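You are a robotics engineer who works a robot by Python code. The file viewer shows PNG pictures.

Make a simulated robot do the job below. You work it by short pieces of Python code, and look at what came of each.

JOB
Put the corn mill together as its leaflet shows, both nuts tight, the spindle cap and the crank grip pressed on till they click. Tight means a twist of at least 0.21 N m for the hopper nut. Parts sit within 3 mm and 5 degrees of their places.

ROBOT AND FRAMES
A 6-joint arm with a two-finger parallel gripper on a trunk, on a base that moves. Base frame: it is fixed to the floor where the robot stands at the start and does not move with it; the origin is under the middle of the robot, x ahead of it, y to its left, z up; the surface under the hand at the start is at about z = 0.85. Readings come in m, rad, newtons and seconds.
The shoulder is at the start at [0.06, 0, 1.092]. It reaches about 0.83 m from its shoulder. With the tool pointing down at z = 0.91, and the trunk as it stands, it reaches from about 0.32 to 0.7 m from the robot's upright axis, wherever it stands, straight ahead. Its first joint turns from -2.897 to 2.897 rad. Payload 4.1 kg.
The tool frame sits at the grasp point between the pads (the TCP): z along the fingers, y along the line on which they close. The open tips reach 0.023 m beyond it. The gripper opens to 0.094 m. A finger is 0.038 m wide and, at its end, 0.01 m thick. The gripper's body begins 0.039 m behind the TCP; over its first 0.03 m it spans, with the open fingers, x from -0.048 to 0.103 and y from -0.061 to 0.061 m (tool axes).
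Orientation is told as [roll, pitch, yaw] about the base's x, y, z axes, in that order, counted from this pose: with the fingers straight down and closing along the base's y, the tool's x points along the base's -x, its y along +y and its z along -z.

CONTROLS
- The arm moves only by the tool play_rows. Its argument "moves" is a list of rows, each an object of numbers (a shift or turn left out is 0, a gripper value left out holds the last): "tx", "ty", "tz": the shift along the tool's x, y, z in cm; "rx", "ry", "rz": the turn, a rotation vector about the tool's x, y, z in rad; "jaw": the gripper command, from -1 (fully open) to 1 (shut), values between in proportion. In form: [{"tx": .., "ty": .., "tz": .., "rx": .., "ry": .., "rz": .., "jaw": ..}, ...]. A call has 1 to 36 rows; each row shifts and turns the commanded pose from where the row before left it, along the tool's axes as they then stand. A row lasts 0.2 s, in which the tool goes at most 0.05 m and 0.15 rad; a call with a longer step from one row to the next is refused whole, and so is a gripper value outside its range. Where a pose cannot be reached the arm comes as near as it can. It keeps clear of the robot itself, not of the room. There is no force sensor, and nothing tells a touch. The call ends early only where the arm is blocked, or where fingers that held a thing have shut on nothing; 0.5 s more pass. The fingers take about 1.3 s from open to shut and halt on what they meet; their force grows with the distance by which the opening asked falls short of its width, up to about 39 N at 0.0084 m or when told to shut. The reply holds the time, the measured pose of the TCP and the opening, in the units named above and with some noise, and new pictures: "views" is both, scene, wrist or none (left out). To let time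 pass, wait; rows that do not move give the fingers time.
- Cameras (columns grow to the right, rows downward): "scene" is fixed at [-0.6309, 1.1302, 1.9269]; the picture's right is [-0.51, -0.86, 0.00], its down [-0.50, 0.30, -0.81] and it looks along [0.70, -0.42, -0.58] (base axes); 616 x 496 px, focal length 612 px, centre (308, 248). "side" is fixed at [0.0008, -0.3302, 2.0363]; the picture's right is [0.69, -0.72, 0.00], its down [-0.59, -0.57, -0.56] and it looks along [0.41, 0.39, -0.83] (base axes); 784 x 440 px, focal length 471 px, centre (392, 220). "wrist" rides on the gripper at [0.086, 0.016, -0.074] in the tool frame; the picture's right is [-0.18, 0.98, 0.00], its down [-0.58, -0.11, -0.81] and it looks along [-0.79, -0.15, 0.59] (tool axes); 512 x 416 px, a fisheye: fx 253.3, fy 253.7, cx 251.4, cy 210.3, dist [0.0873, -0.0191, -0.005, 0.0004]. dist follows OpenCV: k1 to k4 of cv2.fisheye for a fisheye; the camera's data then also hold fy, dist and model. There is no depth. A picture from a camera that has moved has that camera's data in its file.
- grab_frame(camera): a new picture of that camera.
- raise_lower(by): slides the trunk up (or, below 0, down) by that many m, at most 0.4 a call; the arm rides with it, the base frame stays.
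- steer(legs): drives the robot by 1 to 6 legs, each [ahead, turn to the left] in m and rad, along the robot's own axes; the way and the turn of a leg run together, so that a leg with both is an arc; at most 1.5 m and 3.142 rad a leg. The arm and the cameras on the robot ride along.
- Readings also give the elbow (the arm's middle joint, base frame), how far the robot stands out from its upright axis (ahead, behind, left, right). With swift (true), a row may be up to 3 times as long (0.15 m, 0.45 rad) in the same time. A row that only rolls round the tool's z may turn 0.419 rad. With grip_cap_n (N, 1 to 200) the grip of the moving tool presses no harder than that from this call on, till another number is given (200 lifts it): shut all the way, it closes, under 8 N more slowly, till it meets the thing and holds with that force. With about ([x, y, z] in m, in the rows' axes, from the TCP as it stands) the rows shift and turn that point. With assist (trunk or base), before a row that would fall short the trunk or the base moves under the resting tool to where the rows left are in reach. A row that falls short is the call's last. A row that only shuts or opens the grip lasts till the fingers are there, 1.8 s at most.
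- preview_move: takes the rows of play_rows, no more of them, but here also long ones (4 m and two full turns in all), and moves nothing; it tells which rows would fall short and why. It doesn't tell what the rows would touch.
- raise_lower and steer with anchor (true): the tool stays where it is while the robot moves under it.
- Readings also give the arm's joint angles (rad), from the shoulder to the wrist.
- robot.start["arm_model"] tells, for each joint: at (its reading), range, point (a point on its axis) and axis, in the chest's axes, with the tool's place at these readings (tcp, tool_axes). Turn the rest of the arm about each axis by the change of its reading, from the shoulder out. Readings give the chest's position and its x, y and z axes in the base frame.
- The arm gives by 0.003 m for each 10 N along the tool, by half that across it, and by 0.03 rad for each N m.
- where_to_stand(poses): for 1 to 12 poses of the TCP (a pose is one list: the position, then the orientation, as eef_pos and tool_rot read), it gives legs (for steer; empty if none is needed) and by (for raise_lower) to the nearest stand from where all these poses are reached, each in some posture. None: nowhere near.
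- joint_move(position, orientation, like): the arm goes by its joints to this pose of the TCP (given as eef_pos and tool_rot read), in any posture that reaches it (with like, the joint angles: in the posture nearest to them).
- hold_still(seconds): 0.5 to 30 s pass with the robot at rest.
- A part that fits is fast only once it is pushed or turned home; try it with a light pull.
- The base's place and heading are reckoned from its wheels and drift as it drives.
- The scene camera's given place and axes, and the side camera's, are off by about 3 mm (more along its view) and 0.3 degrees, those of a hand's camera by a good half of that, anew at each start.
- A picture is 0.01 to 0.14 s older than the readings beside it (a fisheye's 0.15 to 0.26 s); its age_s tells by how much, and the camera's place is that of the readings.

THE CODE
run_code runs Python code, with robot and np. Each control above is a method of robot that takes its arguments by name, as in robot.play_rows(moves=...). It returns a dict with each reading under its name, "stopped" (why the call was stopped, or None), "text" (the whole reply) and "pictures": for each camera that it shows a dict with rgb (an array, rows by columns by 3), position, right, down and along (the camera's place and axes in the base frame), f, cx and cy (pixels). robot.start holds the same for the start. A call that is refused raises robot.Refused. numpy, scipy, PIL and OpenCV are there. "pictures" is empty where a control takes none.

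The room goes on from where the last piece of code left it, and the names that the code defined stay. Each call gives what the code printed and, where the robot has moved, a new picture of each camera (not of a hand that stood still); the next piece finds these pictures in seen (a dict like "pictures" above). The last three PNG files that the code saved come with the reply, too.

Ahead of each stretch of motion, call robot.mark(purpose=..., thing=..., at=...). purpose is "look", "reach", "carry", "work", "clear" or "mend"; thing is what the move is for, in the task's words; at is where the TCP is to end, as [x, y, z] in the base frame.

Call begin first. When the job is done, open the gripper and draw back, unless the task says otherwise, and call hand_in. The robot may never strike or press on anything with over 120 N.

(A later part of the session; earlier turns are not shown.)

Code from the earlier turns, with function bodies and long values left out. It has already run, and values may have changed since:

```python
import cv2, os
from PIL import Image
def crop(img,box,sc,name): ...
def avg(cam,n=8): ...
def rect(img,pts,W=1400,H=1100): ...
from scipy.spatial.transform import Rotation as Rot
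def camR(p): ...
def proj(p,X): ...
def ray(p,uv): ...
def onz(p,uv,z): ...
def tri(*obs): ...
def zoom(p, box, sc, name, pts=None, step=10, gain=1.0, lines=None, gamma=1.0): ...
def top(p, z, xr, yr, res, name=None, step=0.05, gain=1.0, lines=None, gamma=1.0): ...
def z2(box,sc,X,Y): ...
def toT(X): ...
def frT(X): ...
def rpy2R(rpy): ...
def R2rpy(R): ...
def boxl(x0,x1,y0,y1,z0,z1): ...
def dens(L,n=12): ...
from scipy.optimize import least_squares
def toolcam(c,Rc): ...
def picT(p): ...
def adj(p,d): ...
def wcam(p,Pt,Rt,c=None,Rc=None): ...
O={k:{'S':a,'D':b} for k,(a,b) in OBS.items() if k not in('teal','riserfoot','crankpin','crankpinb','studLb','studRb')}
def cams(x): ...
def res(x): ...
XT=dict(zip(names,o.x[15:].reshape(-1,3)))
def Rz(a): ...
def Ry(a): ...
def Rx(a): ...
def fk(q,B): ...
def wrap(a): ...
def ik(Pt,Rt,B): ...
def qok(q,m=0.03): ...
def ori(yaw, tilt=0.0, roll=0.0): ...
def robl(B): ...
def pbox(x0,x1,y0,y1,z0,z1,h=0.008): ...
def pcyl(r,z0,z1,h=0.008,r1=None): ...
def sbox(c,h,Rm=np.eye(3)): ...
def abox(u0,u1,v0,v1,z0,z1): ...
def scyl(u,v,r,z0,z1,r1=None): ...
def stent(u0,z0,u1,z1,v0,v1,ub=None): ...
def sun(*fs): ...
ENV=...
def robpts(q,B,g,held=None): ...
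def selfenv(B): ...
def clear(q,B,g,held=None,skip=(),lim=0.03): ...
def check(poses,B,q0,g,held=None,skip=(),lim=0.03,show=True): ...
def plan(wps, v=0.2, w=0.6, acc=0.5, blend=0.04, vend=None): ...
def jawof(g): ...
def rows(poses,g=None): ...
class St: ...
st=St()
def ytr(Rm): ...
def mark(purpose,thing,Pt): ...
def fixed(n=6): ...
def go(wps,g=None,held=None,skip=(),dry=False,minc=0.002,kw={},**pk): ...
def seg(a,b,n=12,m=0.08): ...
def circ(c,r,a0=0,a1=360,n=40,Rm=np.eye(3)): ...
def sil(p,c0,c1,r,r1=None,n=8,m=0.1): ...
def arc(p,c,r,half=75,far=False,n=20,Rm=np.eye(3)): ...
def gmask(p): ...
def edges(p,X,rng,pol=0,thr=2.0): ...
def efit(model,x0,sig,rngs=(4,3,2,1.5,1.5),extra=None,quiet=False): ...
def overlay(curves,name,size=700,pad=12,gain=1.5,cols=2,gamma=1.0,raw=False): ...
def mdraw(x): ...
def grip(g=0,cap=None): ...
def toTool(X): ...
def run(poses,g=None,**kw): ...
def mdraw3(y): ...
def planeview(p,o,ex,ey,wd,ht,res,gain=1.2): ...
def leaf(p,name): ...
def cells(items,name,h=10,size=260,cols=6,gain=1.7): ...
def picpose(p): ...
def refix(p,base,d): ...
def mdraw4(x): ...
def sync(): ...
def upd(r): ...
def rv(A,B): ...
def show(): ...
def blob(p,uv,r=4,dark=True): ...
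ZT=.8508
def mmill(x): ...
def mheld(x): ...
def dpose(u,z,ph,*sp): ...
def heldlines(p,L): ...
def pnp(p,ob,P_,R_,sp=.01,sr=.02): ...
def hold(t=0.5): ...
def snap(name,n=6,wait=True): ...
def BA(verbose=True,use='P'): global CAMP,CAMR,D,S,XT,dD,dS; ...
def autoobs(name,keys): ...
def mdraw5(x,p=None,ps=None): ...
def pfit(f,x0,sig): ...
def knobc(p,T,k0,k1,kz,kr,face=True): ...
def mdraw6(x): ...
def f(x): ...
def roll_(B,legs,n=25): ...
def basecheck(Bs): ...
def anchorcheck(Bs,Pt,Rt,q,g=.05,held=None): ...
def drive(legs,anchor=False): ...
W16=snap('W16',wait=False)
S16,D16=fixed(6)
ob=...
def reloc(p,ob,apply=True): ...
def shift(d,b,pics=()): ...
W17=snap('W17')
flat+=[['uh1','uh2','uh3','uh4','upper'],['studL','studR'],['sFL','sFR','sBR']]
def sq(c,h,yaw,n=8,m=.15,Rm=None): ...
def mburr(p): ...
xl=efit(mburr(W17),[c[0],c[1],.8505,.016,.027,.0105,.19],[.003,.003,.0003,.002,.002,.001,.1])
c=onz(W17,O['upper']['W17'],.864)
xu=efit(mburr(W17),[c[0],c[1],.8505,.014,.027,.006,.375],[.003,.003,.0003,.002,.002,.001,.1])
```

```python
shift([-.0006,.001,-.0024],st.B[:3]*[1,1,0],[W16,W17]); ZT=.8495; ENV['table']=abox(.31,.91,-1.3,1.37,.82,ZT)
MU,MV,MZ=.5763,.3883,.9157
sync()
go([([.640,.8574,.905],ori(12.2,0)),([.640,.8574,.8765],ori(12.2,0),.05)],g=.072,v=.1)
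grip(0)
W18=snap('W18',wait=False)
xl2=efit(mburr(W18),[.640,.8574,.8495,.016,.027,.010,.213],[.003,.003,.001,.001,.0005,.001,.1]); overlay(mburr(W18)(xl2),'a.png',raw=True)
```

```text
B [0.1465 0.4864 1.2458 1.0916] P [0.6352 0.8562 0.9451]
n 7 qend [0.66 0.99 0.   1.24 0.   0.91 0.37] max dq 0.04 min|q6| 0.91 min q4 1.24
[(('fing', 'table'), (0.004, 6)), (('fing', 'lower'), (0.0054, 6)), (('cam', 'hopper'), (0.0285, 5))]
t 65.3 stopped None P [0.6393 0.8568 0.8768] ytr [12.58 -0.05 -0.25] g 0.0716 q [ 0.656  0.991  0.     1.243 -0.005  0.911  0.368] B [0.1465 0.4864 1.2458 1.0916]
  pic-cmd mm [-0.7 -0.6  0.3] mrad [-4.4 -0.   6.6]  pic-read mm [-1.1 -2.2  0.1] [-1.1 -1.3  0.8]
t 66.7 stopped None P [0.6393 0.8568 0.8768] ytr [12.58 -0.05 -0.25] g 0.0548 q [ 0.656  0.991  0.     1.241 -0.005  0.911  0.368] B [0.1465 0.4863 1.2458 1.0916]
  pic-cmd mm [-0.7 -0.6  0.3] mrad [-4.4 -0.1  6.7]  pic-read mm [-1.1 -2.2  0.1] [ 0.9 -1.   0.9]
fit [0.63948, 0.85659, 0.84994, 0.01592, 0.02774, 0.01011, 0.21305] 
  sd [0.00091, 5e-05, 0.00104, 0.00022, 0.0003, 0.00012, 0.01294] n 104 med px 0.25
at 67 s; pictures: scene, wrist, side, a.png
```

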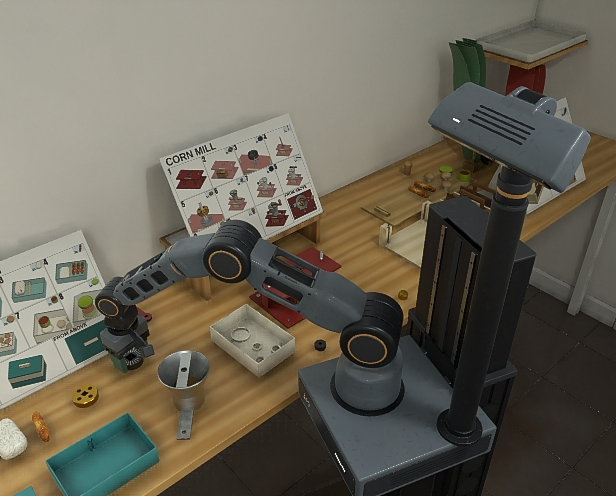

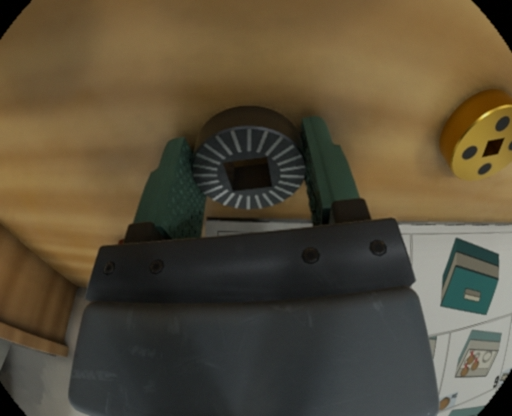

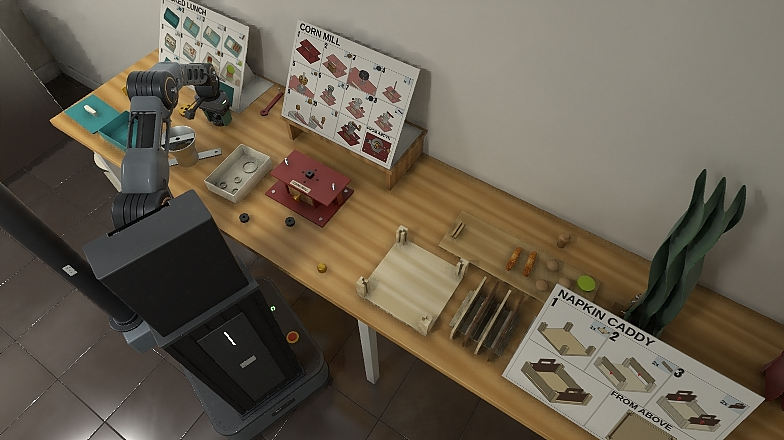

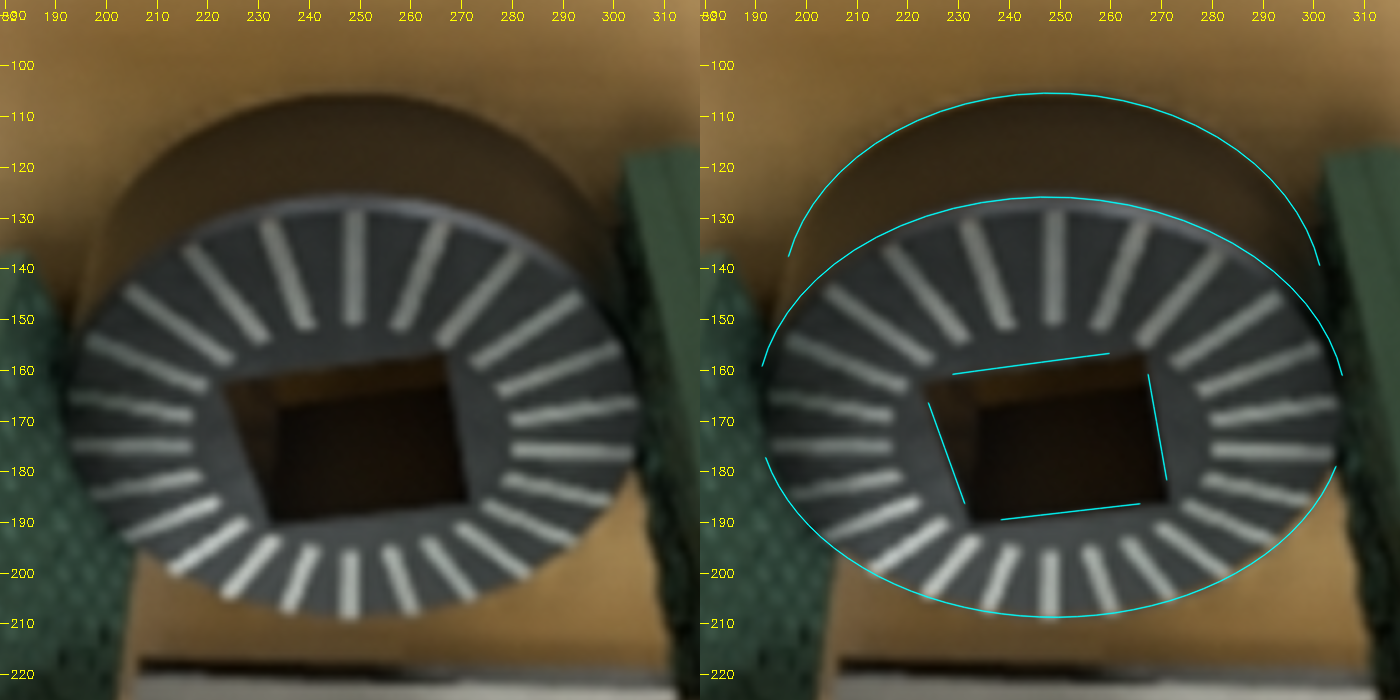

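```python
class Held:
    def __init__(s_,Pw,Rw,pts): s_.p=toTool(Pw); s_.R=st.R.T@Rw; s_.loc=pts
    @property
    def pts(s_): return s_.loc@s_.R.T+s_.p
    def at(s_,Pw,yaw=0.,*sp):
        Rt=(Rz(np.radians(yaw)) if np.ndim(yaw)==0 else yaw)@s_.R.T; return (np.array(Pw,float)-Rt@s_.p,Rt)+sp
    def now(s_):
        Rw=st.R@s_.R; Pw=st.P+st.R@s_.p; print('part at',Pw,'rot xyz deg',np.round(Rot.from_matrix(Rw).as_euler('ZYX',degrees=True)[::-1],2),'lean mrad',np.round(Rw[:2,2]*1000,1)); return Pw
H=Held([xl2[0],xl2[1],xl2[2]],Rz(xl2[6]),pcyl(.0277,0,.016,.005)); del ENV['lower']
mark('carry','lower burr',H.at([MU,MV,MZ])[0])
go([H.at([.63,.845,.97],10),H.at([.585,.60,1.0],4),H.at([MU,MV+.004,.985],0)],held=H.pts,skip=('table',),blend=.06)
W19=snap('W19'); show(); H.now()
zoom(W19,(0,0,512,416),3,'a.png',gain=1.5,step=20,pts=proj(W19,[XT[k] for k in XT])); leaf(W19,'b.png')
```

```text
n 18 qend [ 1.6   0.38  0.    1.85 -0.01  0.91 -0.35] max dq 0.11 min|q6| 0.9 min q4 1.24
[(('cam', 'hopper'), (0.0267, 1))]
t 70.5 stopped None P [0.5777 0.3914 1.0118] ytr [ 0.58  0.1  -0.07] g 0.0548 q [ 1.593  0.391  0.     1.843 -0.003  0.909 -0.361] B [0.1466 0.4862 1.2458 1.0916]
  pic-cmd mm [ 1.5 -1.2 -0.1] mrad [ 3.2 -2.6  3.6]  pic-read mm [-1.   0.  -0.5] [ 0.9 -0.8  0.4]
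t 71.0 stopped None P [0.5779 0.3918 1.0117] ytr [ 0.59  0.09 -0.1 ] g 0.0548 q [ 1.592  0.391  0.     1.843 -0.003  0.909 -0.361] B [0.1466 0.4863 1.2458 1.0916]
  pic-cmd mm [ 1.7 -0.7 -0.2] mrad [ 2.6 -2.4  3.6]  pic-read mm [-1.   0.1 -0.5] [ 1.3 -0.6  0.5]
part at [0.5781 0.3916 0.9848] rot xyz deg [ 0.15 -0.14  0.21] lean mrad [-2.4 -2.6]
at 71 s; pictures: scene, wrist, side, a.png, b.png
```

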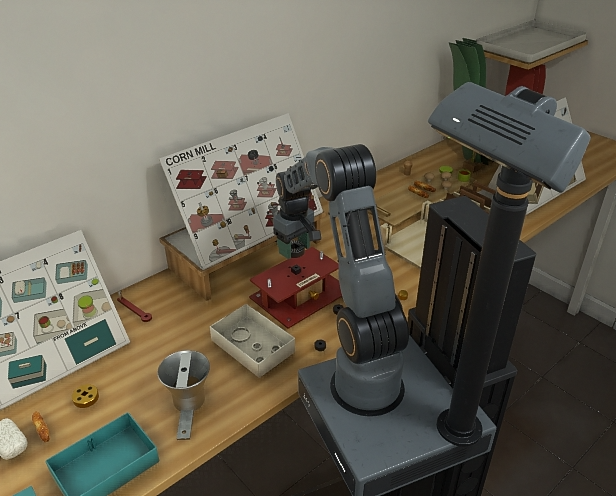

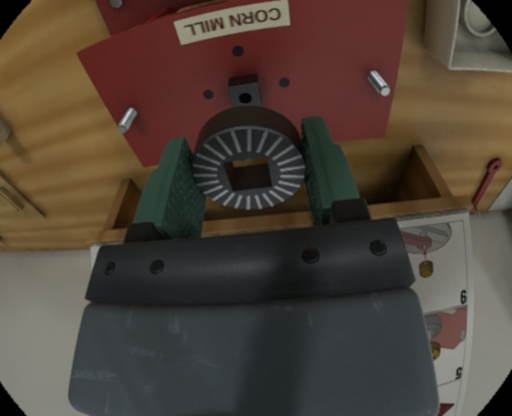

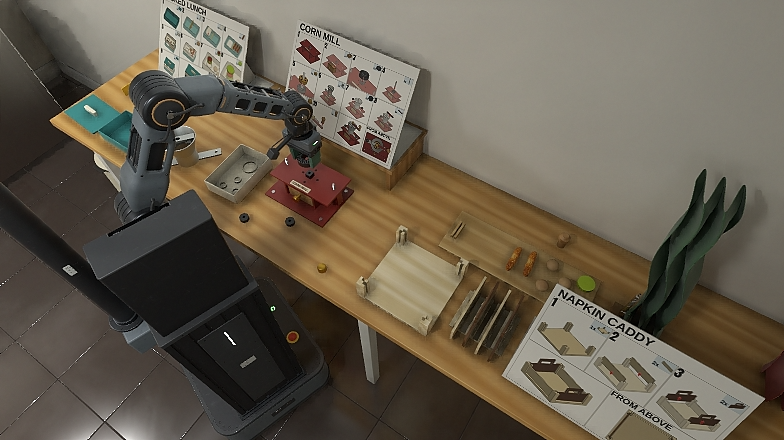

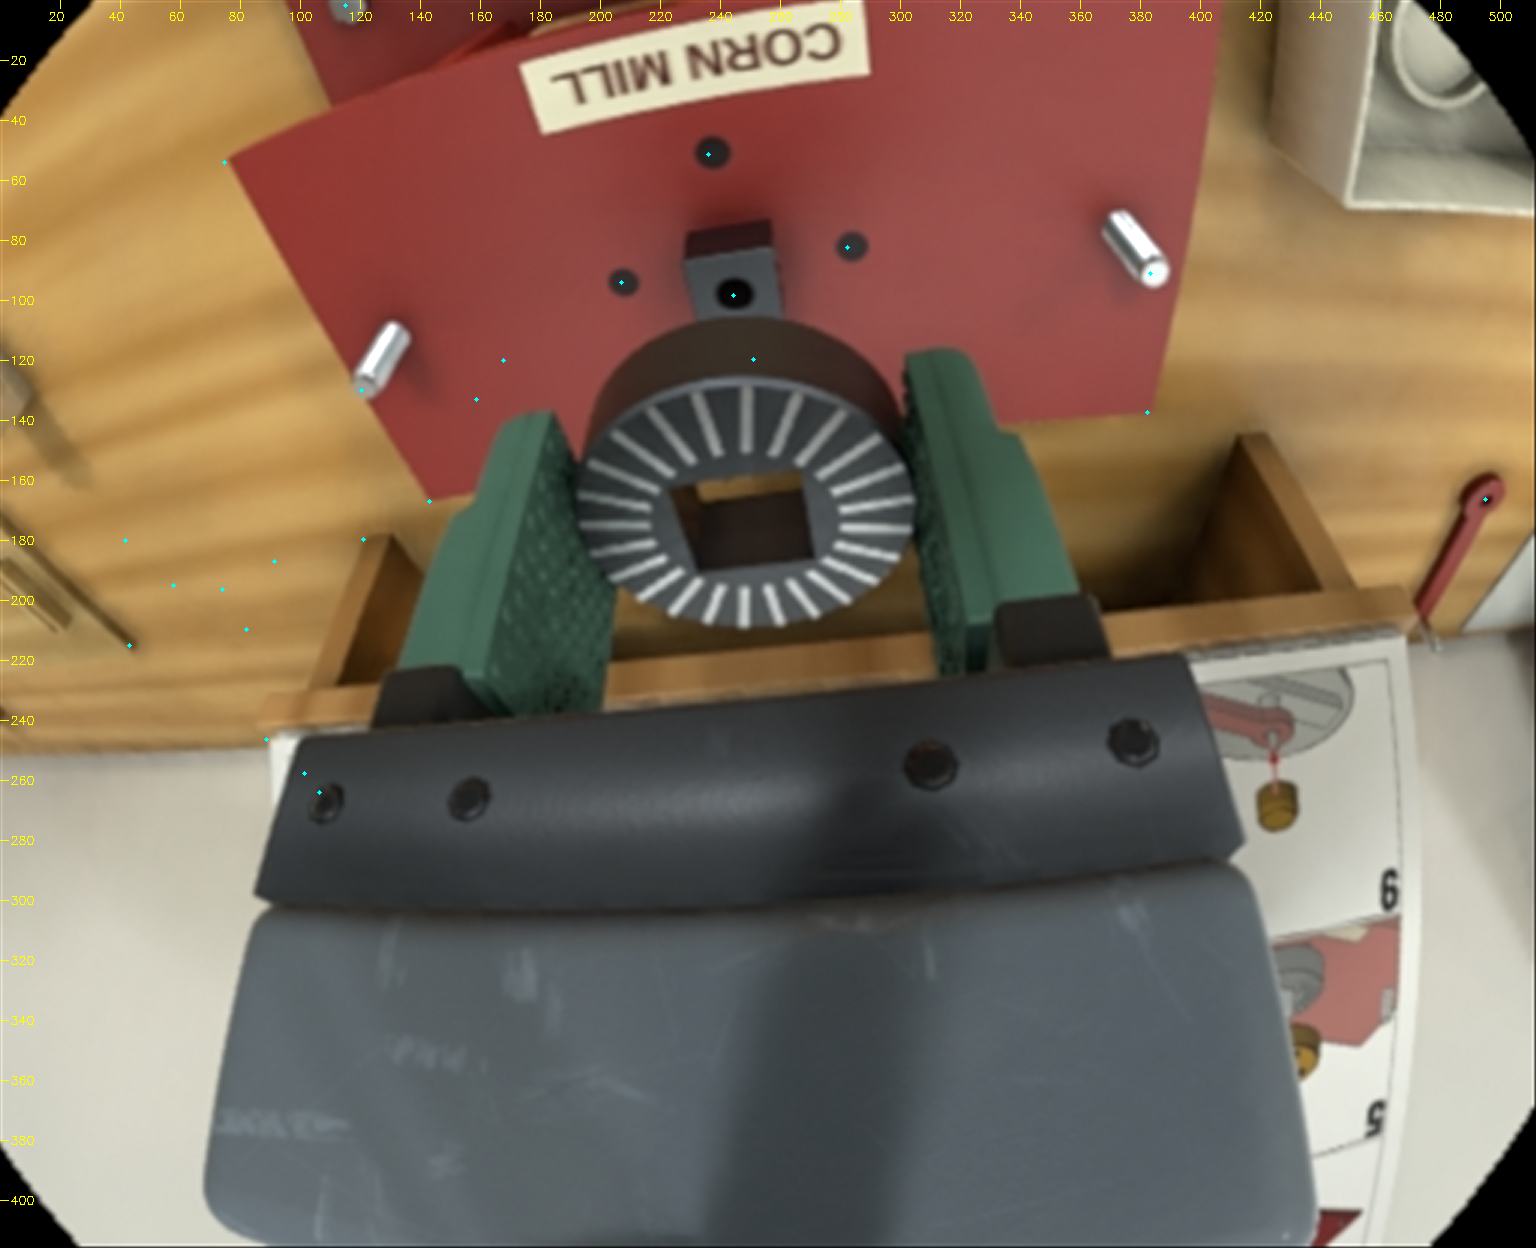

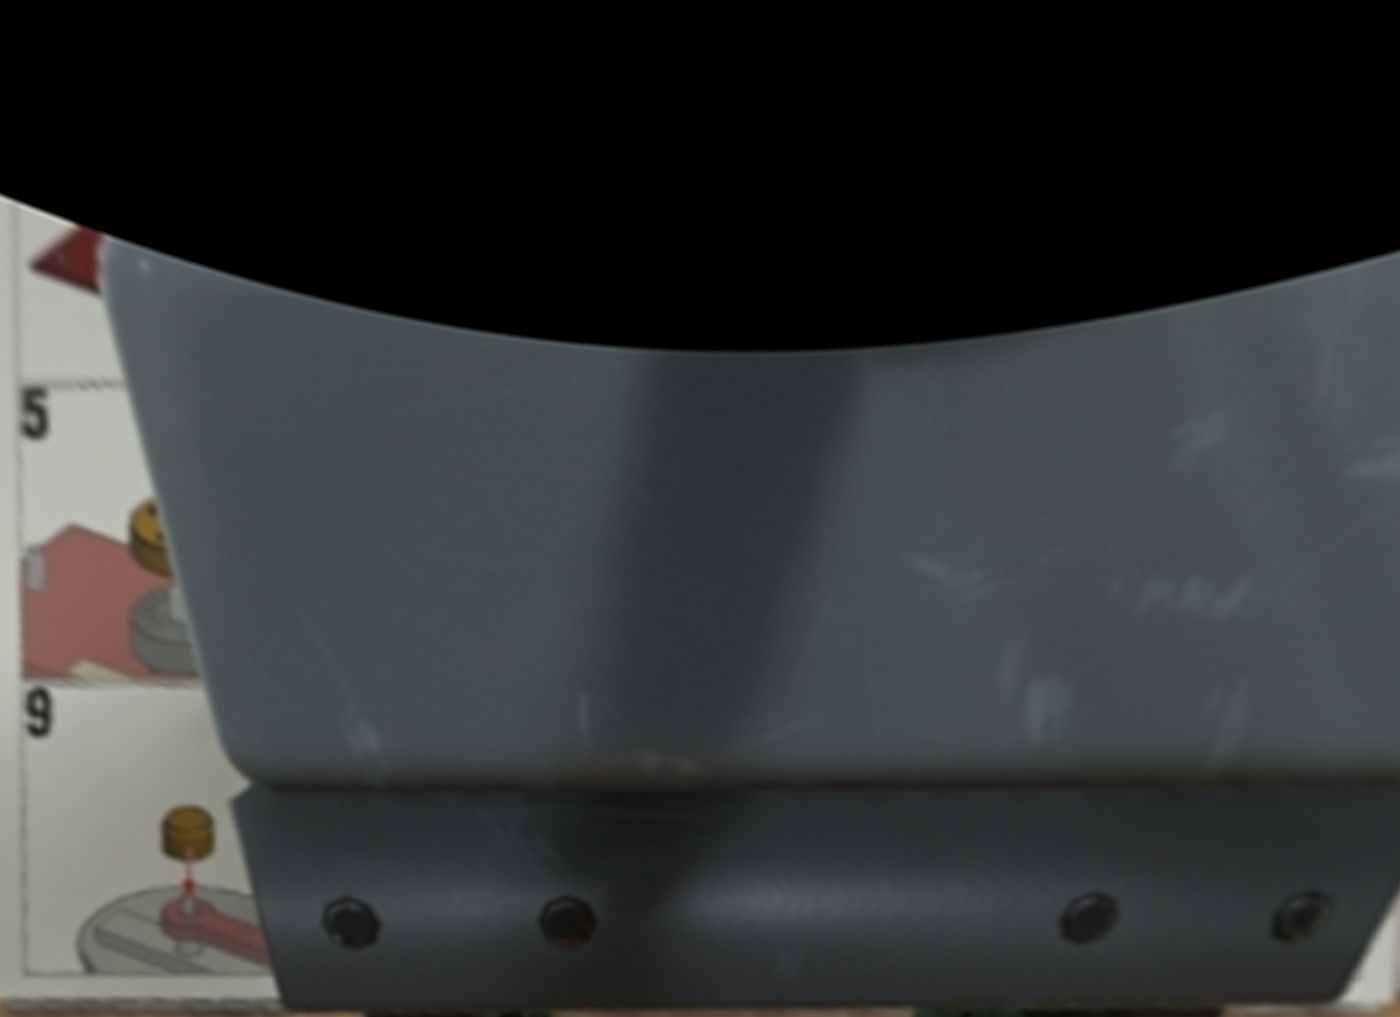

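```python
autoobs('W19',['hF','hR','hL','boss'])
for k,uv in {'studL':(384.7,91.3),'studR':(121.3,129.7),'top_bl':(384,137.2),'top_br':(143.3,166.5),'top_fr':(76.3,53),'crankhub':(495.6,166.3),'riserF':(121.3,179.3)}.items(): O[k]['W19']=uv
O['labFR']={'W19':(172.8,21.2),'W15':(84,144),'W12':(79.5,163.3),'W11':(117.3,153.7),'W16':(155,133.7)};O['labBR']={'W19':(180.6,45),'W15':(65,152.3),'W12':(57.3,170),'W11':(89.3,160.8),'W16':(153.7,142.5)}
O['labBL']={'W19':(290,24.2),'W15':(136,224),'W16':(211.3,157.8)};O['labFL']={'W15':(154.3,220.3),'W16':(215,148.2)}
O['labBR'].pop('W16'); flat+=[['labFR','labBR','labBL','labFL','hF']]
BA(['boss','hF','hL','hR','studL','studR','labFR','labBR','labBL','labFL','crankhub'])
```

```text
cost 106.70820145423775 [-0.0071  0.0019  0.005  -0.001  -0.003   0.0009 -0.0009 -0.0024 -0.0002  0.0013 -0.0007  0.0012] 
mount [ 0.0018  0.0049  0.0021  0.0855  0.017  -0.074   0.0195  0.0227] sd [0.0011 0.0015 0.0013 0.0005 0.0003 0.0006 0.0006 0.0005]
stands [1] [[ 0.0001 -0.0007 -0.0002]]
W0 [ 0.2  0.2  0.   0.3 -0.5 -0.2] read-pic 
W1 [-1.3 -0.5 -0.7  2.9 -0.2 -1.2] read-pic 
W2 [-0.5  0.  -0.5 -0.2  0.1  0.2] read-pic 
W3 [ 2.5  0.1 -2.6 -1.  -5.6 -4.2] read-pic 
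W4 [ 1.  -1.  -0.4 -0.9  1.6 -4.4] read-pic (array([ 1.5,  0.7, -1.4]), array([-2.9, -0.9,  2.7]))
W7 [ 0.6 -1.4 -0.1 -1.3  1.9  1.5] read-pic (array([1.7, 1.6, 0.2]), array([ 1.6, -2.6,  2. ]))
W8 [-2.4 -2.   0.5 -0.9  1.2 -1.9] read-pic (array([ 1.3,  0.3, -1.2]), array([-0. , -1.9,  0.9]))
W10 [ 0.2  0.2  0.9 -0.2 -0.2  0.2] read-pic (array([3. , 1.2, 1.3]), array([-1.9, -0.5,  0.6]))
W11 [ 0.1 -0.4  0.5 -0.6 -0.4  0.5] read-pic (array([2. , 0.5, 0.5]), array([-2.7, -2.6,  2. ]))
W12 [-0.4  0.3 -0.3  0.3  0.3 -0.1] read-pic (array([ 2.1,  2.4, -0.5]), array([-0.8,  0.4,  0.1]))
W15 [ 0.3 -0.3 -0.4 -0.1  0.3  0. ] read-pic (array([ 1.9,  1.9, -0.1]), array([-1.9,  0.2, -0.1]))
W16 [-0.2  0.9  0.2 -0.1 -0.3  0.2] read-pic (array([ 0.8, -0. ,  0.8]), array([-0.9, -2. , -0.1]))
W17 [-0.  -0.1  0.2 -0.1 -0.   0.2] read-pic (array([2.6, 0.9, 0.5]), array([-1.7,  2.5, -0.7]))
W19 [ 0.2 -0.3 -0.2 -0.3 -0.1 -0. ] read-pic (array([ 1. , -0.1,  0.5]), array([-1.3,  0.6, -0.5]))
boss [0.5759 0.3882 0.9312] {'S': [0.2, -0.1], 'D': [0.1, 0.1], 'W7': [-0.0, -0.0], 'W8': [-0.0, -0.1], 'W10': [0.1, -0.1], 'W11': [0.1, 0.1], 'W12': [-0.3, 0.6], 'W15': [0.0, -0.2], 'W19': [0.1, 0.0]}
hL [0.5761 0.4155 0.9159] {'S': [0.1, -0.0], 'D': [0.3, 0.2], 'W7': [-0.1, 0.1], 'W8': [0.1, 0.1], 'W12': [0.1, -0.1], 'W15': [0.0, -0.1], 'W16': [0.2, 0.2], 'W19': [-0.1, 0.1]}
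hR [0.5758 0.3606 0.9158] {'S': [-0.0, -0.1], 'D': [-0.1, -0.0], 'W7': [-0.1, -0.0], 'W10': [-0.1, 0.1], 'W11': [-0.1, 0.0], 'W12': [0.1, -0.1], 'W15': [0.0, -0.1], 'W19': [0.1, -0.1]}
hF [0.5485 0.3881 0.9158] {'S': [0.1, 0.1], 'D': [0.1, 0.1], 'W7': [-0.0, 0.0], 'W8': [0.0, 0.1], 'W10': [-0.2, 0.1], 'W11': [0.1, -0.1], 'W12': [0.2, -0.1], 'W15': [0.0, -0.1], 'W16': [0.0, 0.2], 'W19': [-0.1, 0.1]}
studL [0.5766 0.4801 0.939 ] {'S': [0.0, -0.1], 'D': [0.1, -0.2], 'W16': [0.1, 0.1], 'W19': [-0.0, -0.1]}
studR [0.5759 0.296  0.9392] {'S': [-0.1, 0.0], 'D': [0.2, 0.3], 'W16': [0.0, 0.1], 'W19': [-0.0, -0.1]}
crankhub [0.7527 0.752  0.8568] {'S': [-0.0, -0.1], 'D': [-0.1, 0.1], 'W19': [-0.0, 0.0]}
labFR [0.5198 0.3532 0.9157] {'W19': [-0.0, 0.1], 'W15': [0.2, 0.0], 'W12': [-0.1, -0.1], 'W11': [-0.0, 0.1], 'W16': [-0.2, -0.3]}
labBR [0.5359 0.3532 0.9157] {'W19': [0.1, -0.7], 'W15': [-0.1, 0.3], 'W12': [0.1, -0.2], 'W11': [-0.2, 0.0]}
labBL [0.536  0.4234 0.9162] {'W19': [0.0, 0.0], 'W15': [-0.2, -0.0], 'W16': [0.3, -0.2]}
labFL [0.5204 0.4237 0.9157] {'W15': [-0.1, 0.1], 'W16': [0.0, -0.3]}
at 71 s; pictures: none, as the robot has not moved
```

```python
shift([.0002,-.0009,-.0002],st.B[:3]*[1,1,0],[W16,W17,W18,W19]); MU,MV,MZ=.576,.3881,.9158; MY=-0.15
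sync()
go([H.at([MU,MV,.96],MY),H.at([MU,MV,.9355],MY,.04)],held=H.pts,v=.08,blend=.01)
W20=snap('W20'); show(); H.now()
def track(p,ref,keys,h=.006,show_=True):
    # match flat features on the mill plate against a reference picture, in the plate plane
    ob={}
    for k in keys:
        X=XT[k]; f=lambda q,m:planeview(q,X-[m,m,0],np.array([1.,0,0]),np.array([0,1.,0]),2*m+1e-6,2*m+1e-6,.0002,1.).astype(np.float32)
        r=cv2.matchTemplate(f(p,h+.004),f(ref,h),cv2.TM_CCOEFF_NORMED); _,mx,_,l=cv2.minMaxLoc(r)
        if mx>.85 and 0<min(l) and max(l)<r.shape[0]-1:
            s_=lambda a,b,c:.5*(a-c)/(a-2*b+c); dx=l[0]+s_(*r[l[1],l[0]-1:l[0]+2]); dy=l[1]+s_(*r[l[1]-1:l[1]+2,l[0]])
            d=np.array([dx-20,dy-20,0])*.0002; ob[k]=tuple(proj(p,X+d)[0])
            if show_: print(k,'seen off map by mm',np.round(d[:2]*1000,2),round(mx,3))
    return ob
track(W20,W19,['labFR','labBR','labBL','hF'],h=.005)
zoom(W20,(0,0,512,300),3,'a.png',gain=1.5,step=20,pts=proj(W20,[XT[k] for k in XT]))
```

```text
B [0.1468 0.4854 1.2456 1.0916] P [0.5781 0.3909 1.0117]
n 7 qend [ 1.6   0.47  0.    1.89 -0.01  0.78 -0.36] max dq 0.04 min|q6| 0.78 min q4 1.85
[(('held', 'boss'), (0.0035, 6)), (('fing', 'boss'), (0.0182, 6)), (('held', 'mill'), (0.019, 6)), (('fing', 'mill'), (0.0227, 6))]
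t 72.6 stopped None P [0.5756 0.3893 0.9618] ytr [ 0.21 -0.17 -0.28] g 0.0548 q [ 1.595  0.482  0.     1.878 -0.01   0.785 -0.353] B [0.1468 0.4854 1.2456 1.0916]
  pic-cmd mm [-0.3  1.  -0.5] mrad [-0.6  2.1 -0.3]  pic-read mm [-2.5  0.3  1.4] [-0.9 -2.   0.1]
t 73.1 stopped None P [0.5755 0.3895 0.962 ] ytr [ 0.2  -0.18 -0.28] g 0.0548 q [ 1.595  0.48   0.     1.878 -0.01   0.785 -0.353] B [0.1468 0.4854 1.2456 1.0916]
  pic-cmd mm [-0.4  1.1 -0.3] mrad [-0.6  2.3 -0.4]  pic-read mm [-2.5  0.3  1.4] [-0.9 -1.8  0. ]
part at [0.5755 0.3892 0.9352] rot xyz deg [-0.03  0.13 -0.17] lean mrad [2.3 0.6]
labFR seen off map by mm [-0.69  0.29] 0.996
labBR seen off map by mm [-0.77  0.25] 0.997
labBL seen off map by mm [-0.86  0.37] 0.996
hF seen off map by mm [-0.54  0.32] 0.98
at 73 s; pictures: scene, wrist, side, a.png
```

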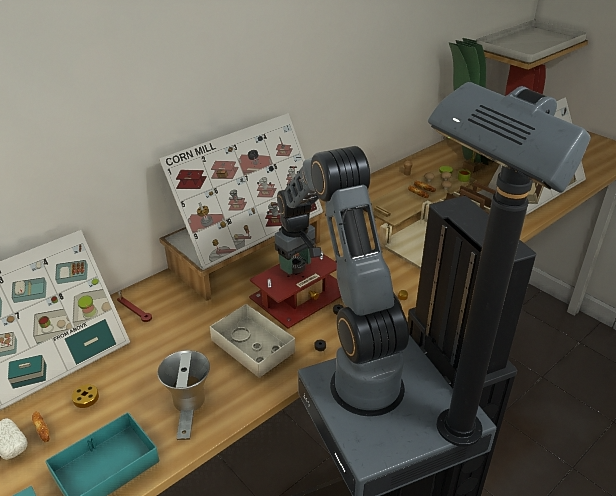

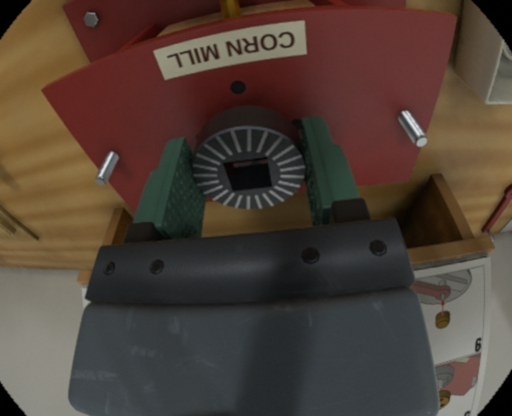

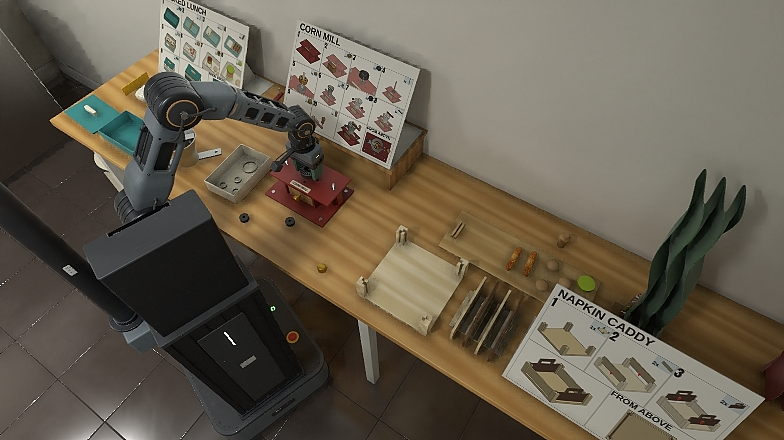

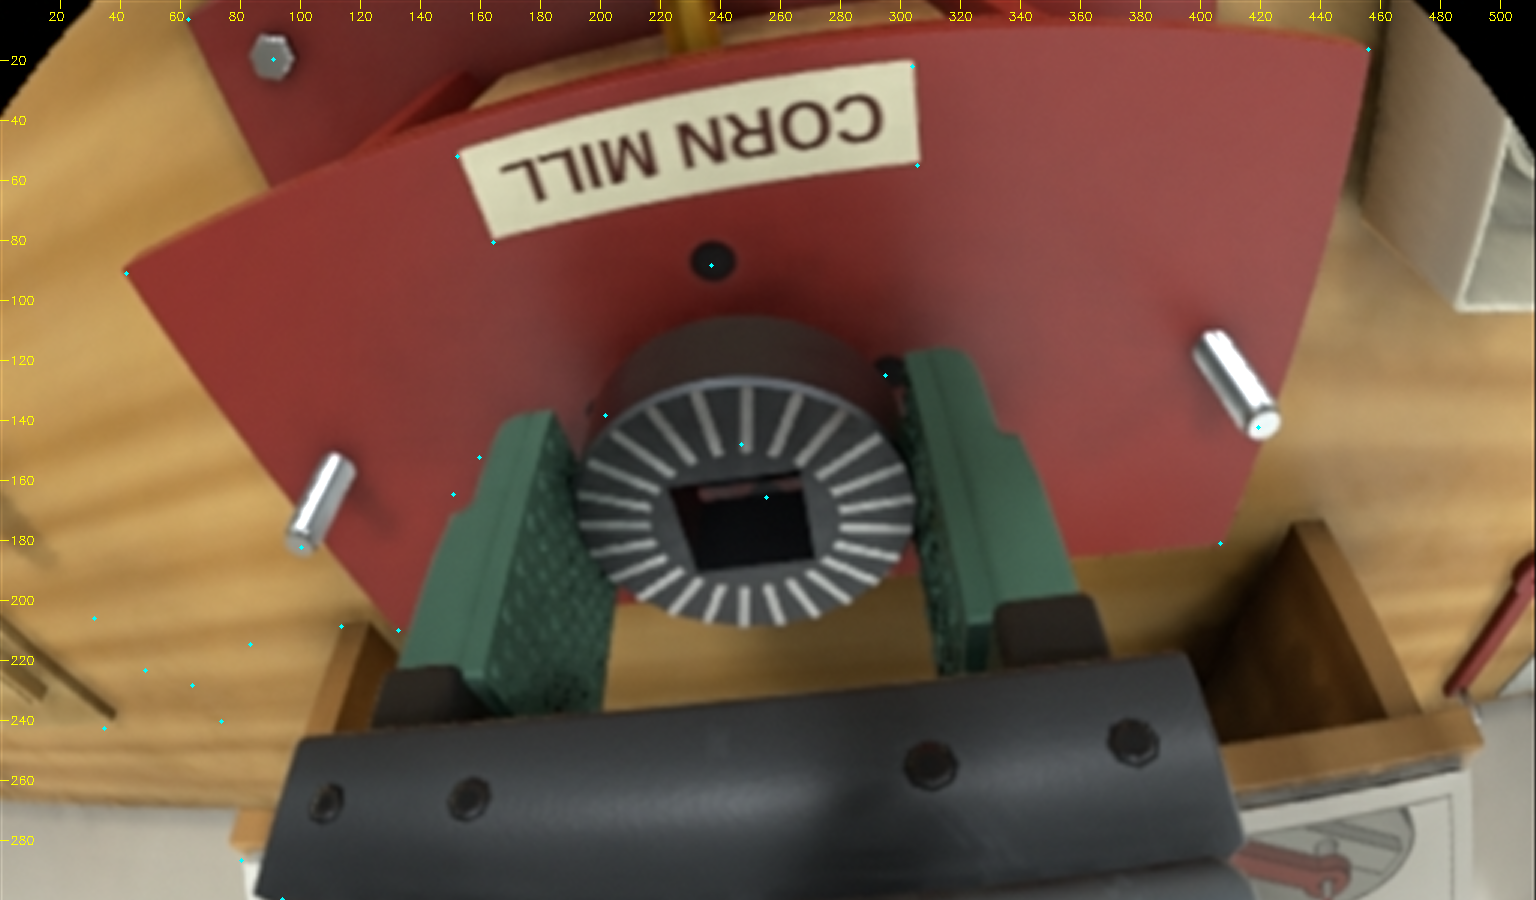

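```python
sync(); tu,tv=MU-.0006,MV+.0001
go([H.at([tu,tv,.932],MY),H.at([tu,tv,.9235],MY)],held=H.pts,skip=('boss','mill'),v=.015,blend=.002); p=H.now()
if p[2]<.9255:
    go([H.at([tu,tv,MZ-.003],MY)],held=H.pts,skip=('boss','mill'),v=.015); H.now()
W21=snap('W21'); show(); H.now()
zoom(W21,(120,40,380,240),5,'a.png',gain=1.8,step=20)
```

```text
n 6 qend [ 1.6   0.5   0.    1.89 -0.01  0.75 -0.36] max dq 0.01 min|q6| 0.75 min q4 1.89
[(('held', 'drawer'), (0.0205, 5)), (('fing', 'drawer'), (0.0242, 5))]
t 74.6 stopped None P [0.5748 0.3877 0.9507] ytr [ 0.26 -0.51 -0.17] g 0.0548 q [ 1.6    0.504  0.     1.883 -0.01   0.763 -0.356] B [0.1462 0.4871 1.2456 1.0912]
  pic-cmd mm [-0.5 -0.8  0.3] mrad [1.4 8.  0.5]  pic-read mm [-1.4 -1.   1.5] [ 0.1 -1.1  1.9]
part at [0.5747 0.3875 0.9238] rot xyz deg [ 0.08  0.46 -0.12] lean mrad [ 8.  -1.4]
n 5 qend [ 1.61  0.52  0.    1.89 -0.01  0.73 -0.36] max dq 0.01 min|q6| 0.73 min q4 1.89
[(('held', 'drawer'), (0.0098, 4)), (('fing', 'drawer'), (0.0135, 4))]
t 75.6 stopped None P [0.5747 0.3879 0.946 ] ytr [ 0.14 -0.2  -0.18] g 0.0548 q [ 1.6    0.518  0.     1.881 -0.009  0.747 -0.358] B [0.1446 0.487  1.2456 1.0913]
  pic-cmd mm [-0.6 -0.6  6.4] mrad [ 1.3  2.7 -1.6]  pic-read mm [-0.9 -0.8  1.2] [ 0.9 -0.5 -1.2]
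part at [0.5748 0.3877 0.9192] rot xyz deg [ 0.07  0.15 -0.24] lean mrad [ 2.7 -1.3]
t 76.1 stopped None P [0.5747 0.3879 0.946 ] ytr [ 0.14 -0.21 -0.17] g 0.0548 q [ 1.6    0.518  0.     1.881 -0.009  0.747 -0.358] B [0.1446 0.487  1.2456 1.0911]
  pic-cmd mm [-0.6 -0.6  6.4] mrad [ 1.3  2.7 -1.6]  pic-read mm [-0.9 -0.8  1.2] [ 1.  -0.4 -1.2]
part at [0.5748 0.3877 0.9192] rot xyz deg [ 0.07  0.16 -0.24] lean mrad [ 2.7 -1.3]
at 76 s; pictures: scene, wrist, side, a.png
```

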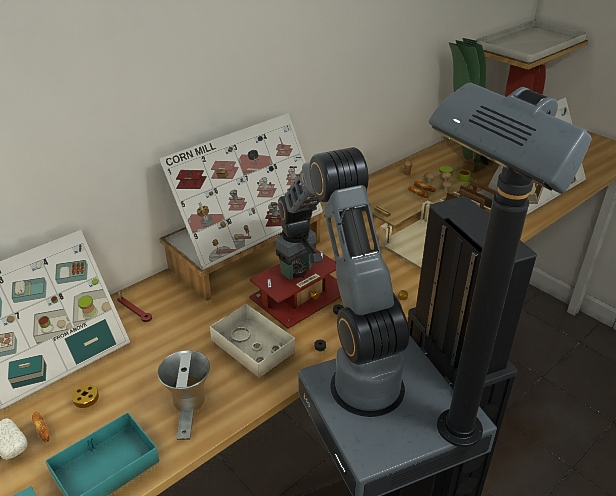

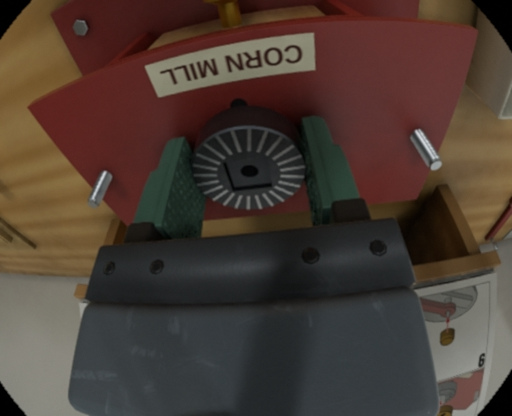

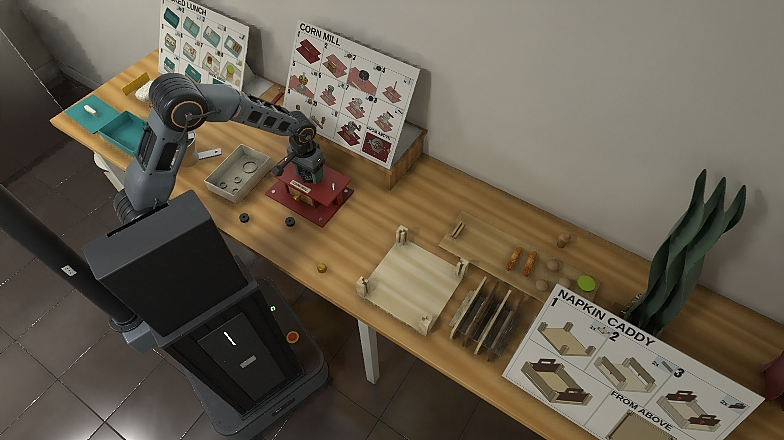

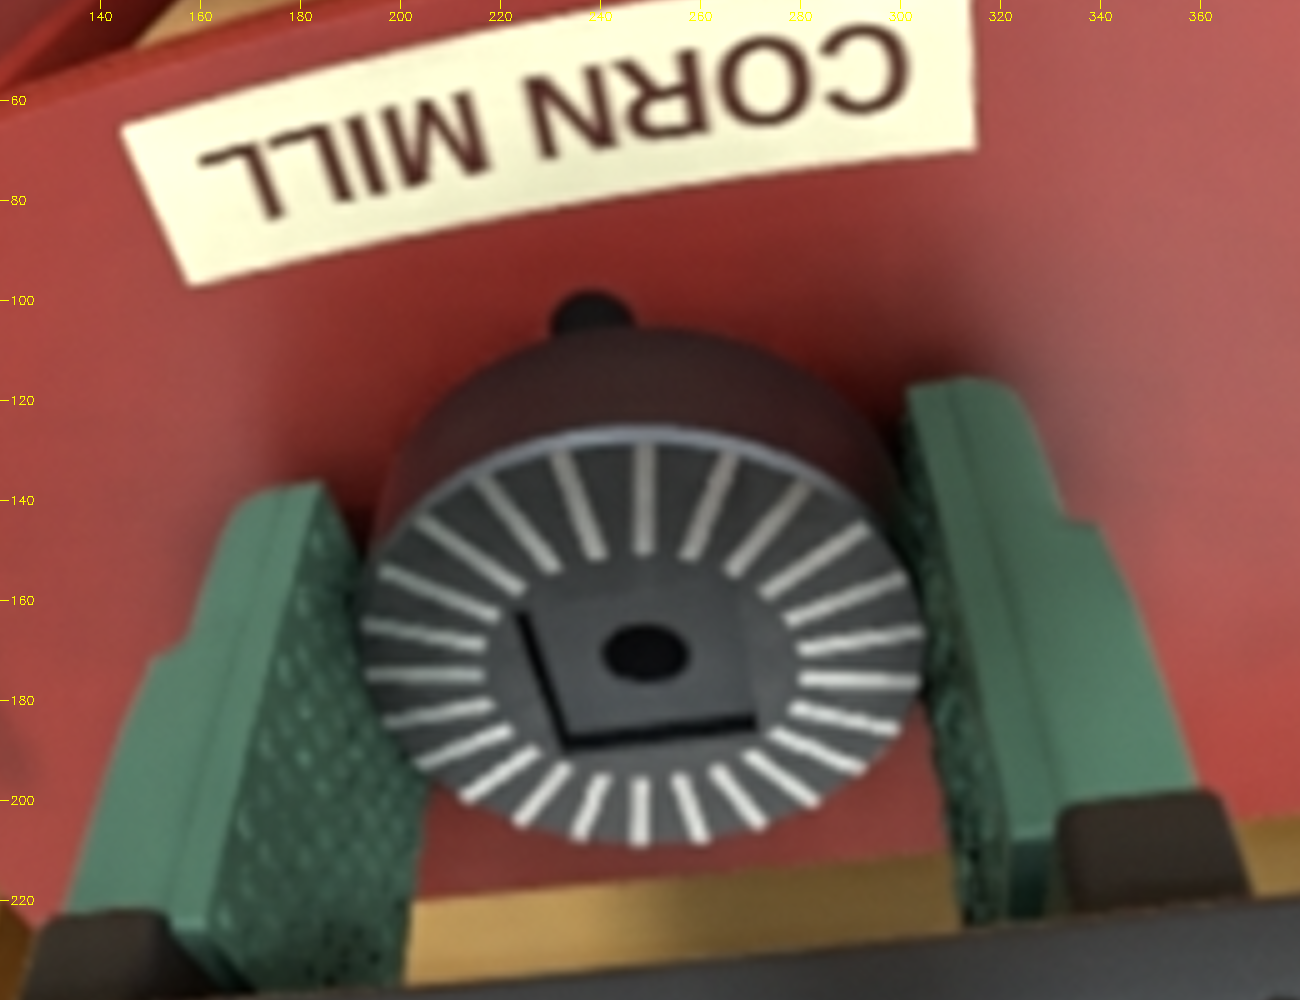

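```python
ob=track(W21,W19,['labFR','labBR','labBL'],h=.005); ob.update(track(W21,W20,['labFL'],h=.004)); ob['studL']=blob(W21,(436,164),6,False); ob['studR']=(93.5,203)
ob['sFR']=blob(W21,(81,28),9,False)
print(pnp(W21,{k:v for k,v in ob.items() if k!='labFL'},W21['P'],W21['R'],.003,.003))
xl3=efit(mburr(W21),[.5748,.3877,.9192,.016,.0277,.010,0],[.003,.003,.0001,.0005,.0005,.001,.1])
b=blob(W21,(249,170.7),11); d=ray(W21,b); c=W21['position']; t=((xl3[:2]-c[:2])@d[:2])/(d[:2]@d[:2]); print('boss top',c+t*d,'burr top',xl3[2]+xl3[3])
cells([(k,W21,uv) for k,uv in ob.items()],'a.png',gain=1)
print(st.r['chest axes'])
```

```text
labFR seen off map by mm [-0.09 -0.52] 0.993
labBR seen off map by mm [-0.1  -0.61] 0.995
labBL seen off map by mm [-0.19 -0.12] 0.994
labFL seen off map by mm [ 0.64 -0.49] 0.996
(array([ 0.4,  0.3, -0.6, -8.8, -2.5, -2.7]), array([ 1.1, -0.2,  1.3, -0.1,  0.3,  0.4, -1.5, -1. ,  0.2,  0.7, -0.3,  1.3]), array([-0. , -0.4,  0.3, -0.4,  0.2,  0.1, -0.4,  0.1, -0.2,  0.3, -0.3,  0.6]))
fit [0.57481, 0.38771, 0.9192, 0.01582, 0.02784, 0.01032, -0.00772] 
  sd [0.00016, 7e-05, 0.0001, 0.00014, 9e-05, 8e-05, 0.01526] n 105 med px 0.14
boss top [0.5749 0.388  0.9327] burr top 0.9350172184074259
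[[0.1411, 0.99, -0.0002], [-0.99, 0.1411, -0.0013], [-0.0013, 0.0004, 1.0]]
at 76 s; pictures: a.png
```

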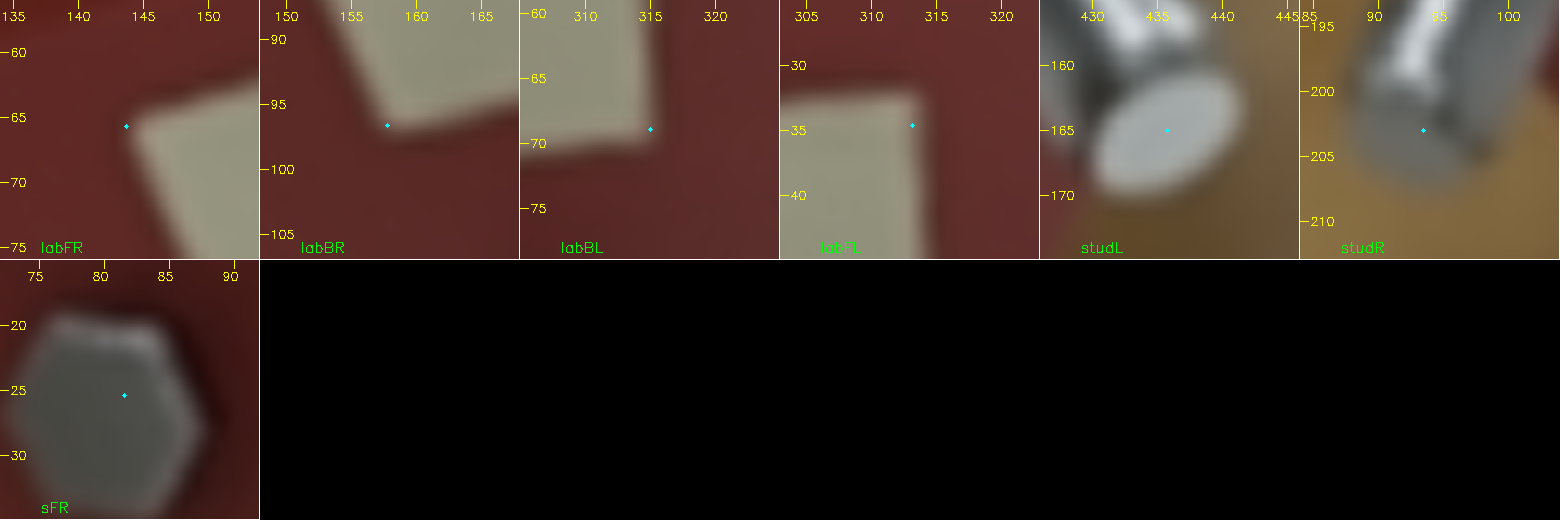

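```python
mark('work','lower burr',st.P)
go([H.at([tu,tv,MZ-.008],MY)],held=H.pts,skip=('boss','mill','drawer'),v=.015)
W22=snap('W22'); show(); H.now()
def bossdepth(p):
    c0=p['P']+p['R']@H.p; x=efit(mburr(p),[c0[0],c0[1],c0[2],.0159,.0278,.010,0],[.0002,.001,.003,.0001,.0001,.001,.1],quiet=True)
    b=blob(p,(249,171.5),11); d=ray(p,b); c=p['position']; t=((x[:2]-c[:2])@d[:2])/(d[:2]@d[:2]); print('slip in hand',x[2]-c0[2],'boss below burr top',x[2]+x[3]-(c+t*d)[2])
bossdepth(W21);bossdepth(W22)
Image.fromarray(np.hstack([zoom(p,(170,80,330,230),5,None,gain=1.8,step=20) for p in(W21,W22)])).save('a.png')
```

```text
n 3 qend [ 1.6   0.54  0.    1.89 -0.01  0.72 -0.36] max dq 0.02 min|q6| 0.72 min q4 1.89
[]
t 76.8 stopped None P [0.5747 0.3879 0.946 ] ytr [ 0.14 -0.09 -0.17] g 0.0548 q [ 1.6    0.52   0.     1.881 -0.007  0.745 -0.358] B [0.1452 0.487  1.2456 1.0926]
  pic-cmd mm [-0.6 -0.5 11.4] mrad [ 1.3  0.8 -1.5]  pic-read mm [-1.  -0.7  1.2] [ 1.  -0.4 -1.1]
t 77.3 stopped None P [0.5739 0.3878 0.9453] ytr [ 0.13 -0.16 -0.15] g 0.0548 q [ 1.6    0.518  0.     1.881 -0.007  0.744 -0.358] B [0.1453 0.4869 1.2456 1.0924]
  pic-cmd mm [-1.3 -0.7 10.6] mrad [ 1.6  2.  -1.8]  pic-read mm [-1.7 -0.9  0.5] [ 1.3  0.8 -1.4]
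part at [0.574  0.3875 0.9184] rot xyz deg [ 0.09  0.11 -0.25] lean mrad [ 2.  -1.6]
slip in hand 6.27756379090183e-06 boss below burr top 0.002358263641730529
slip in hand -1.1571199226123596e-05 boss below burr top 0.0023235915095597415
at 77 s; pictures: scene, wrist, side, a.png
```

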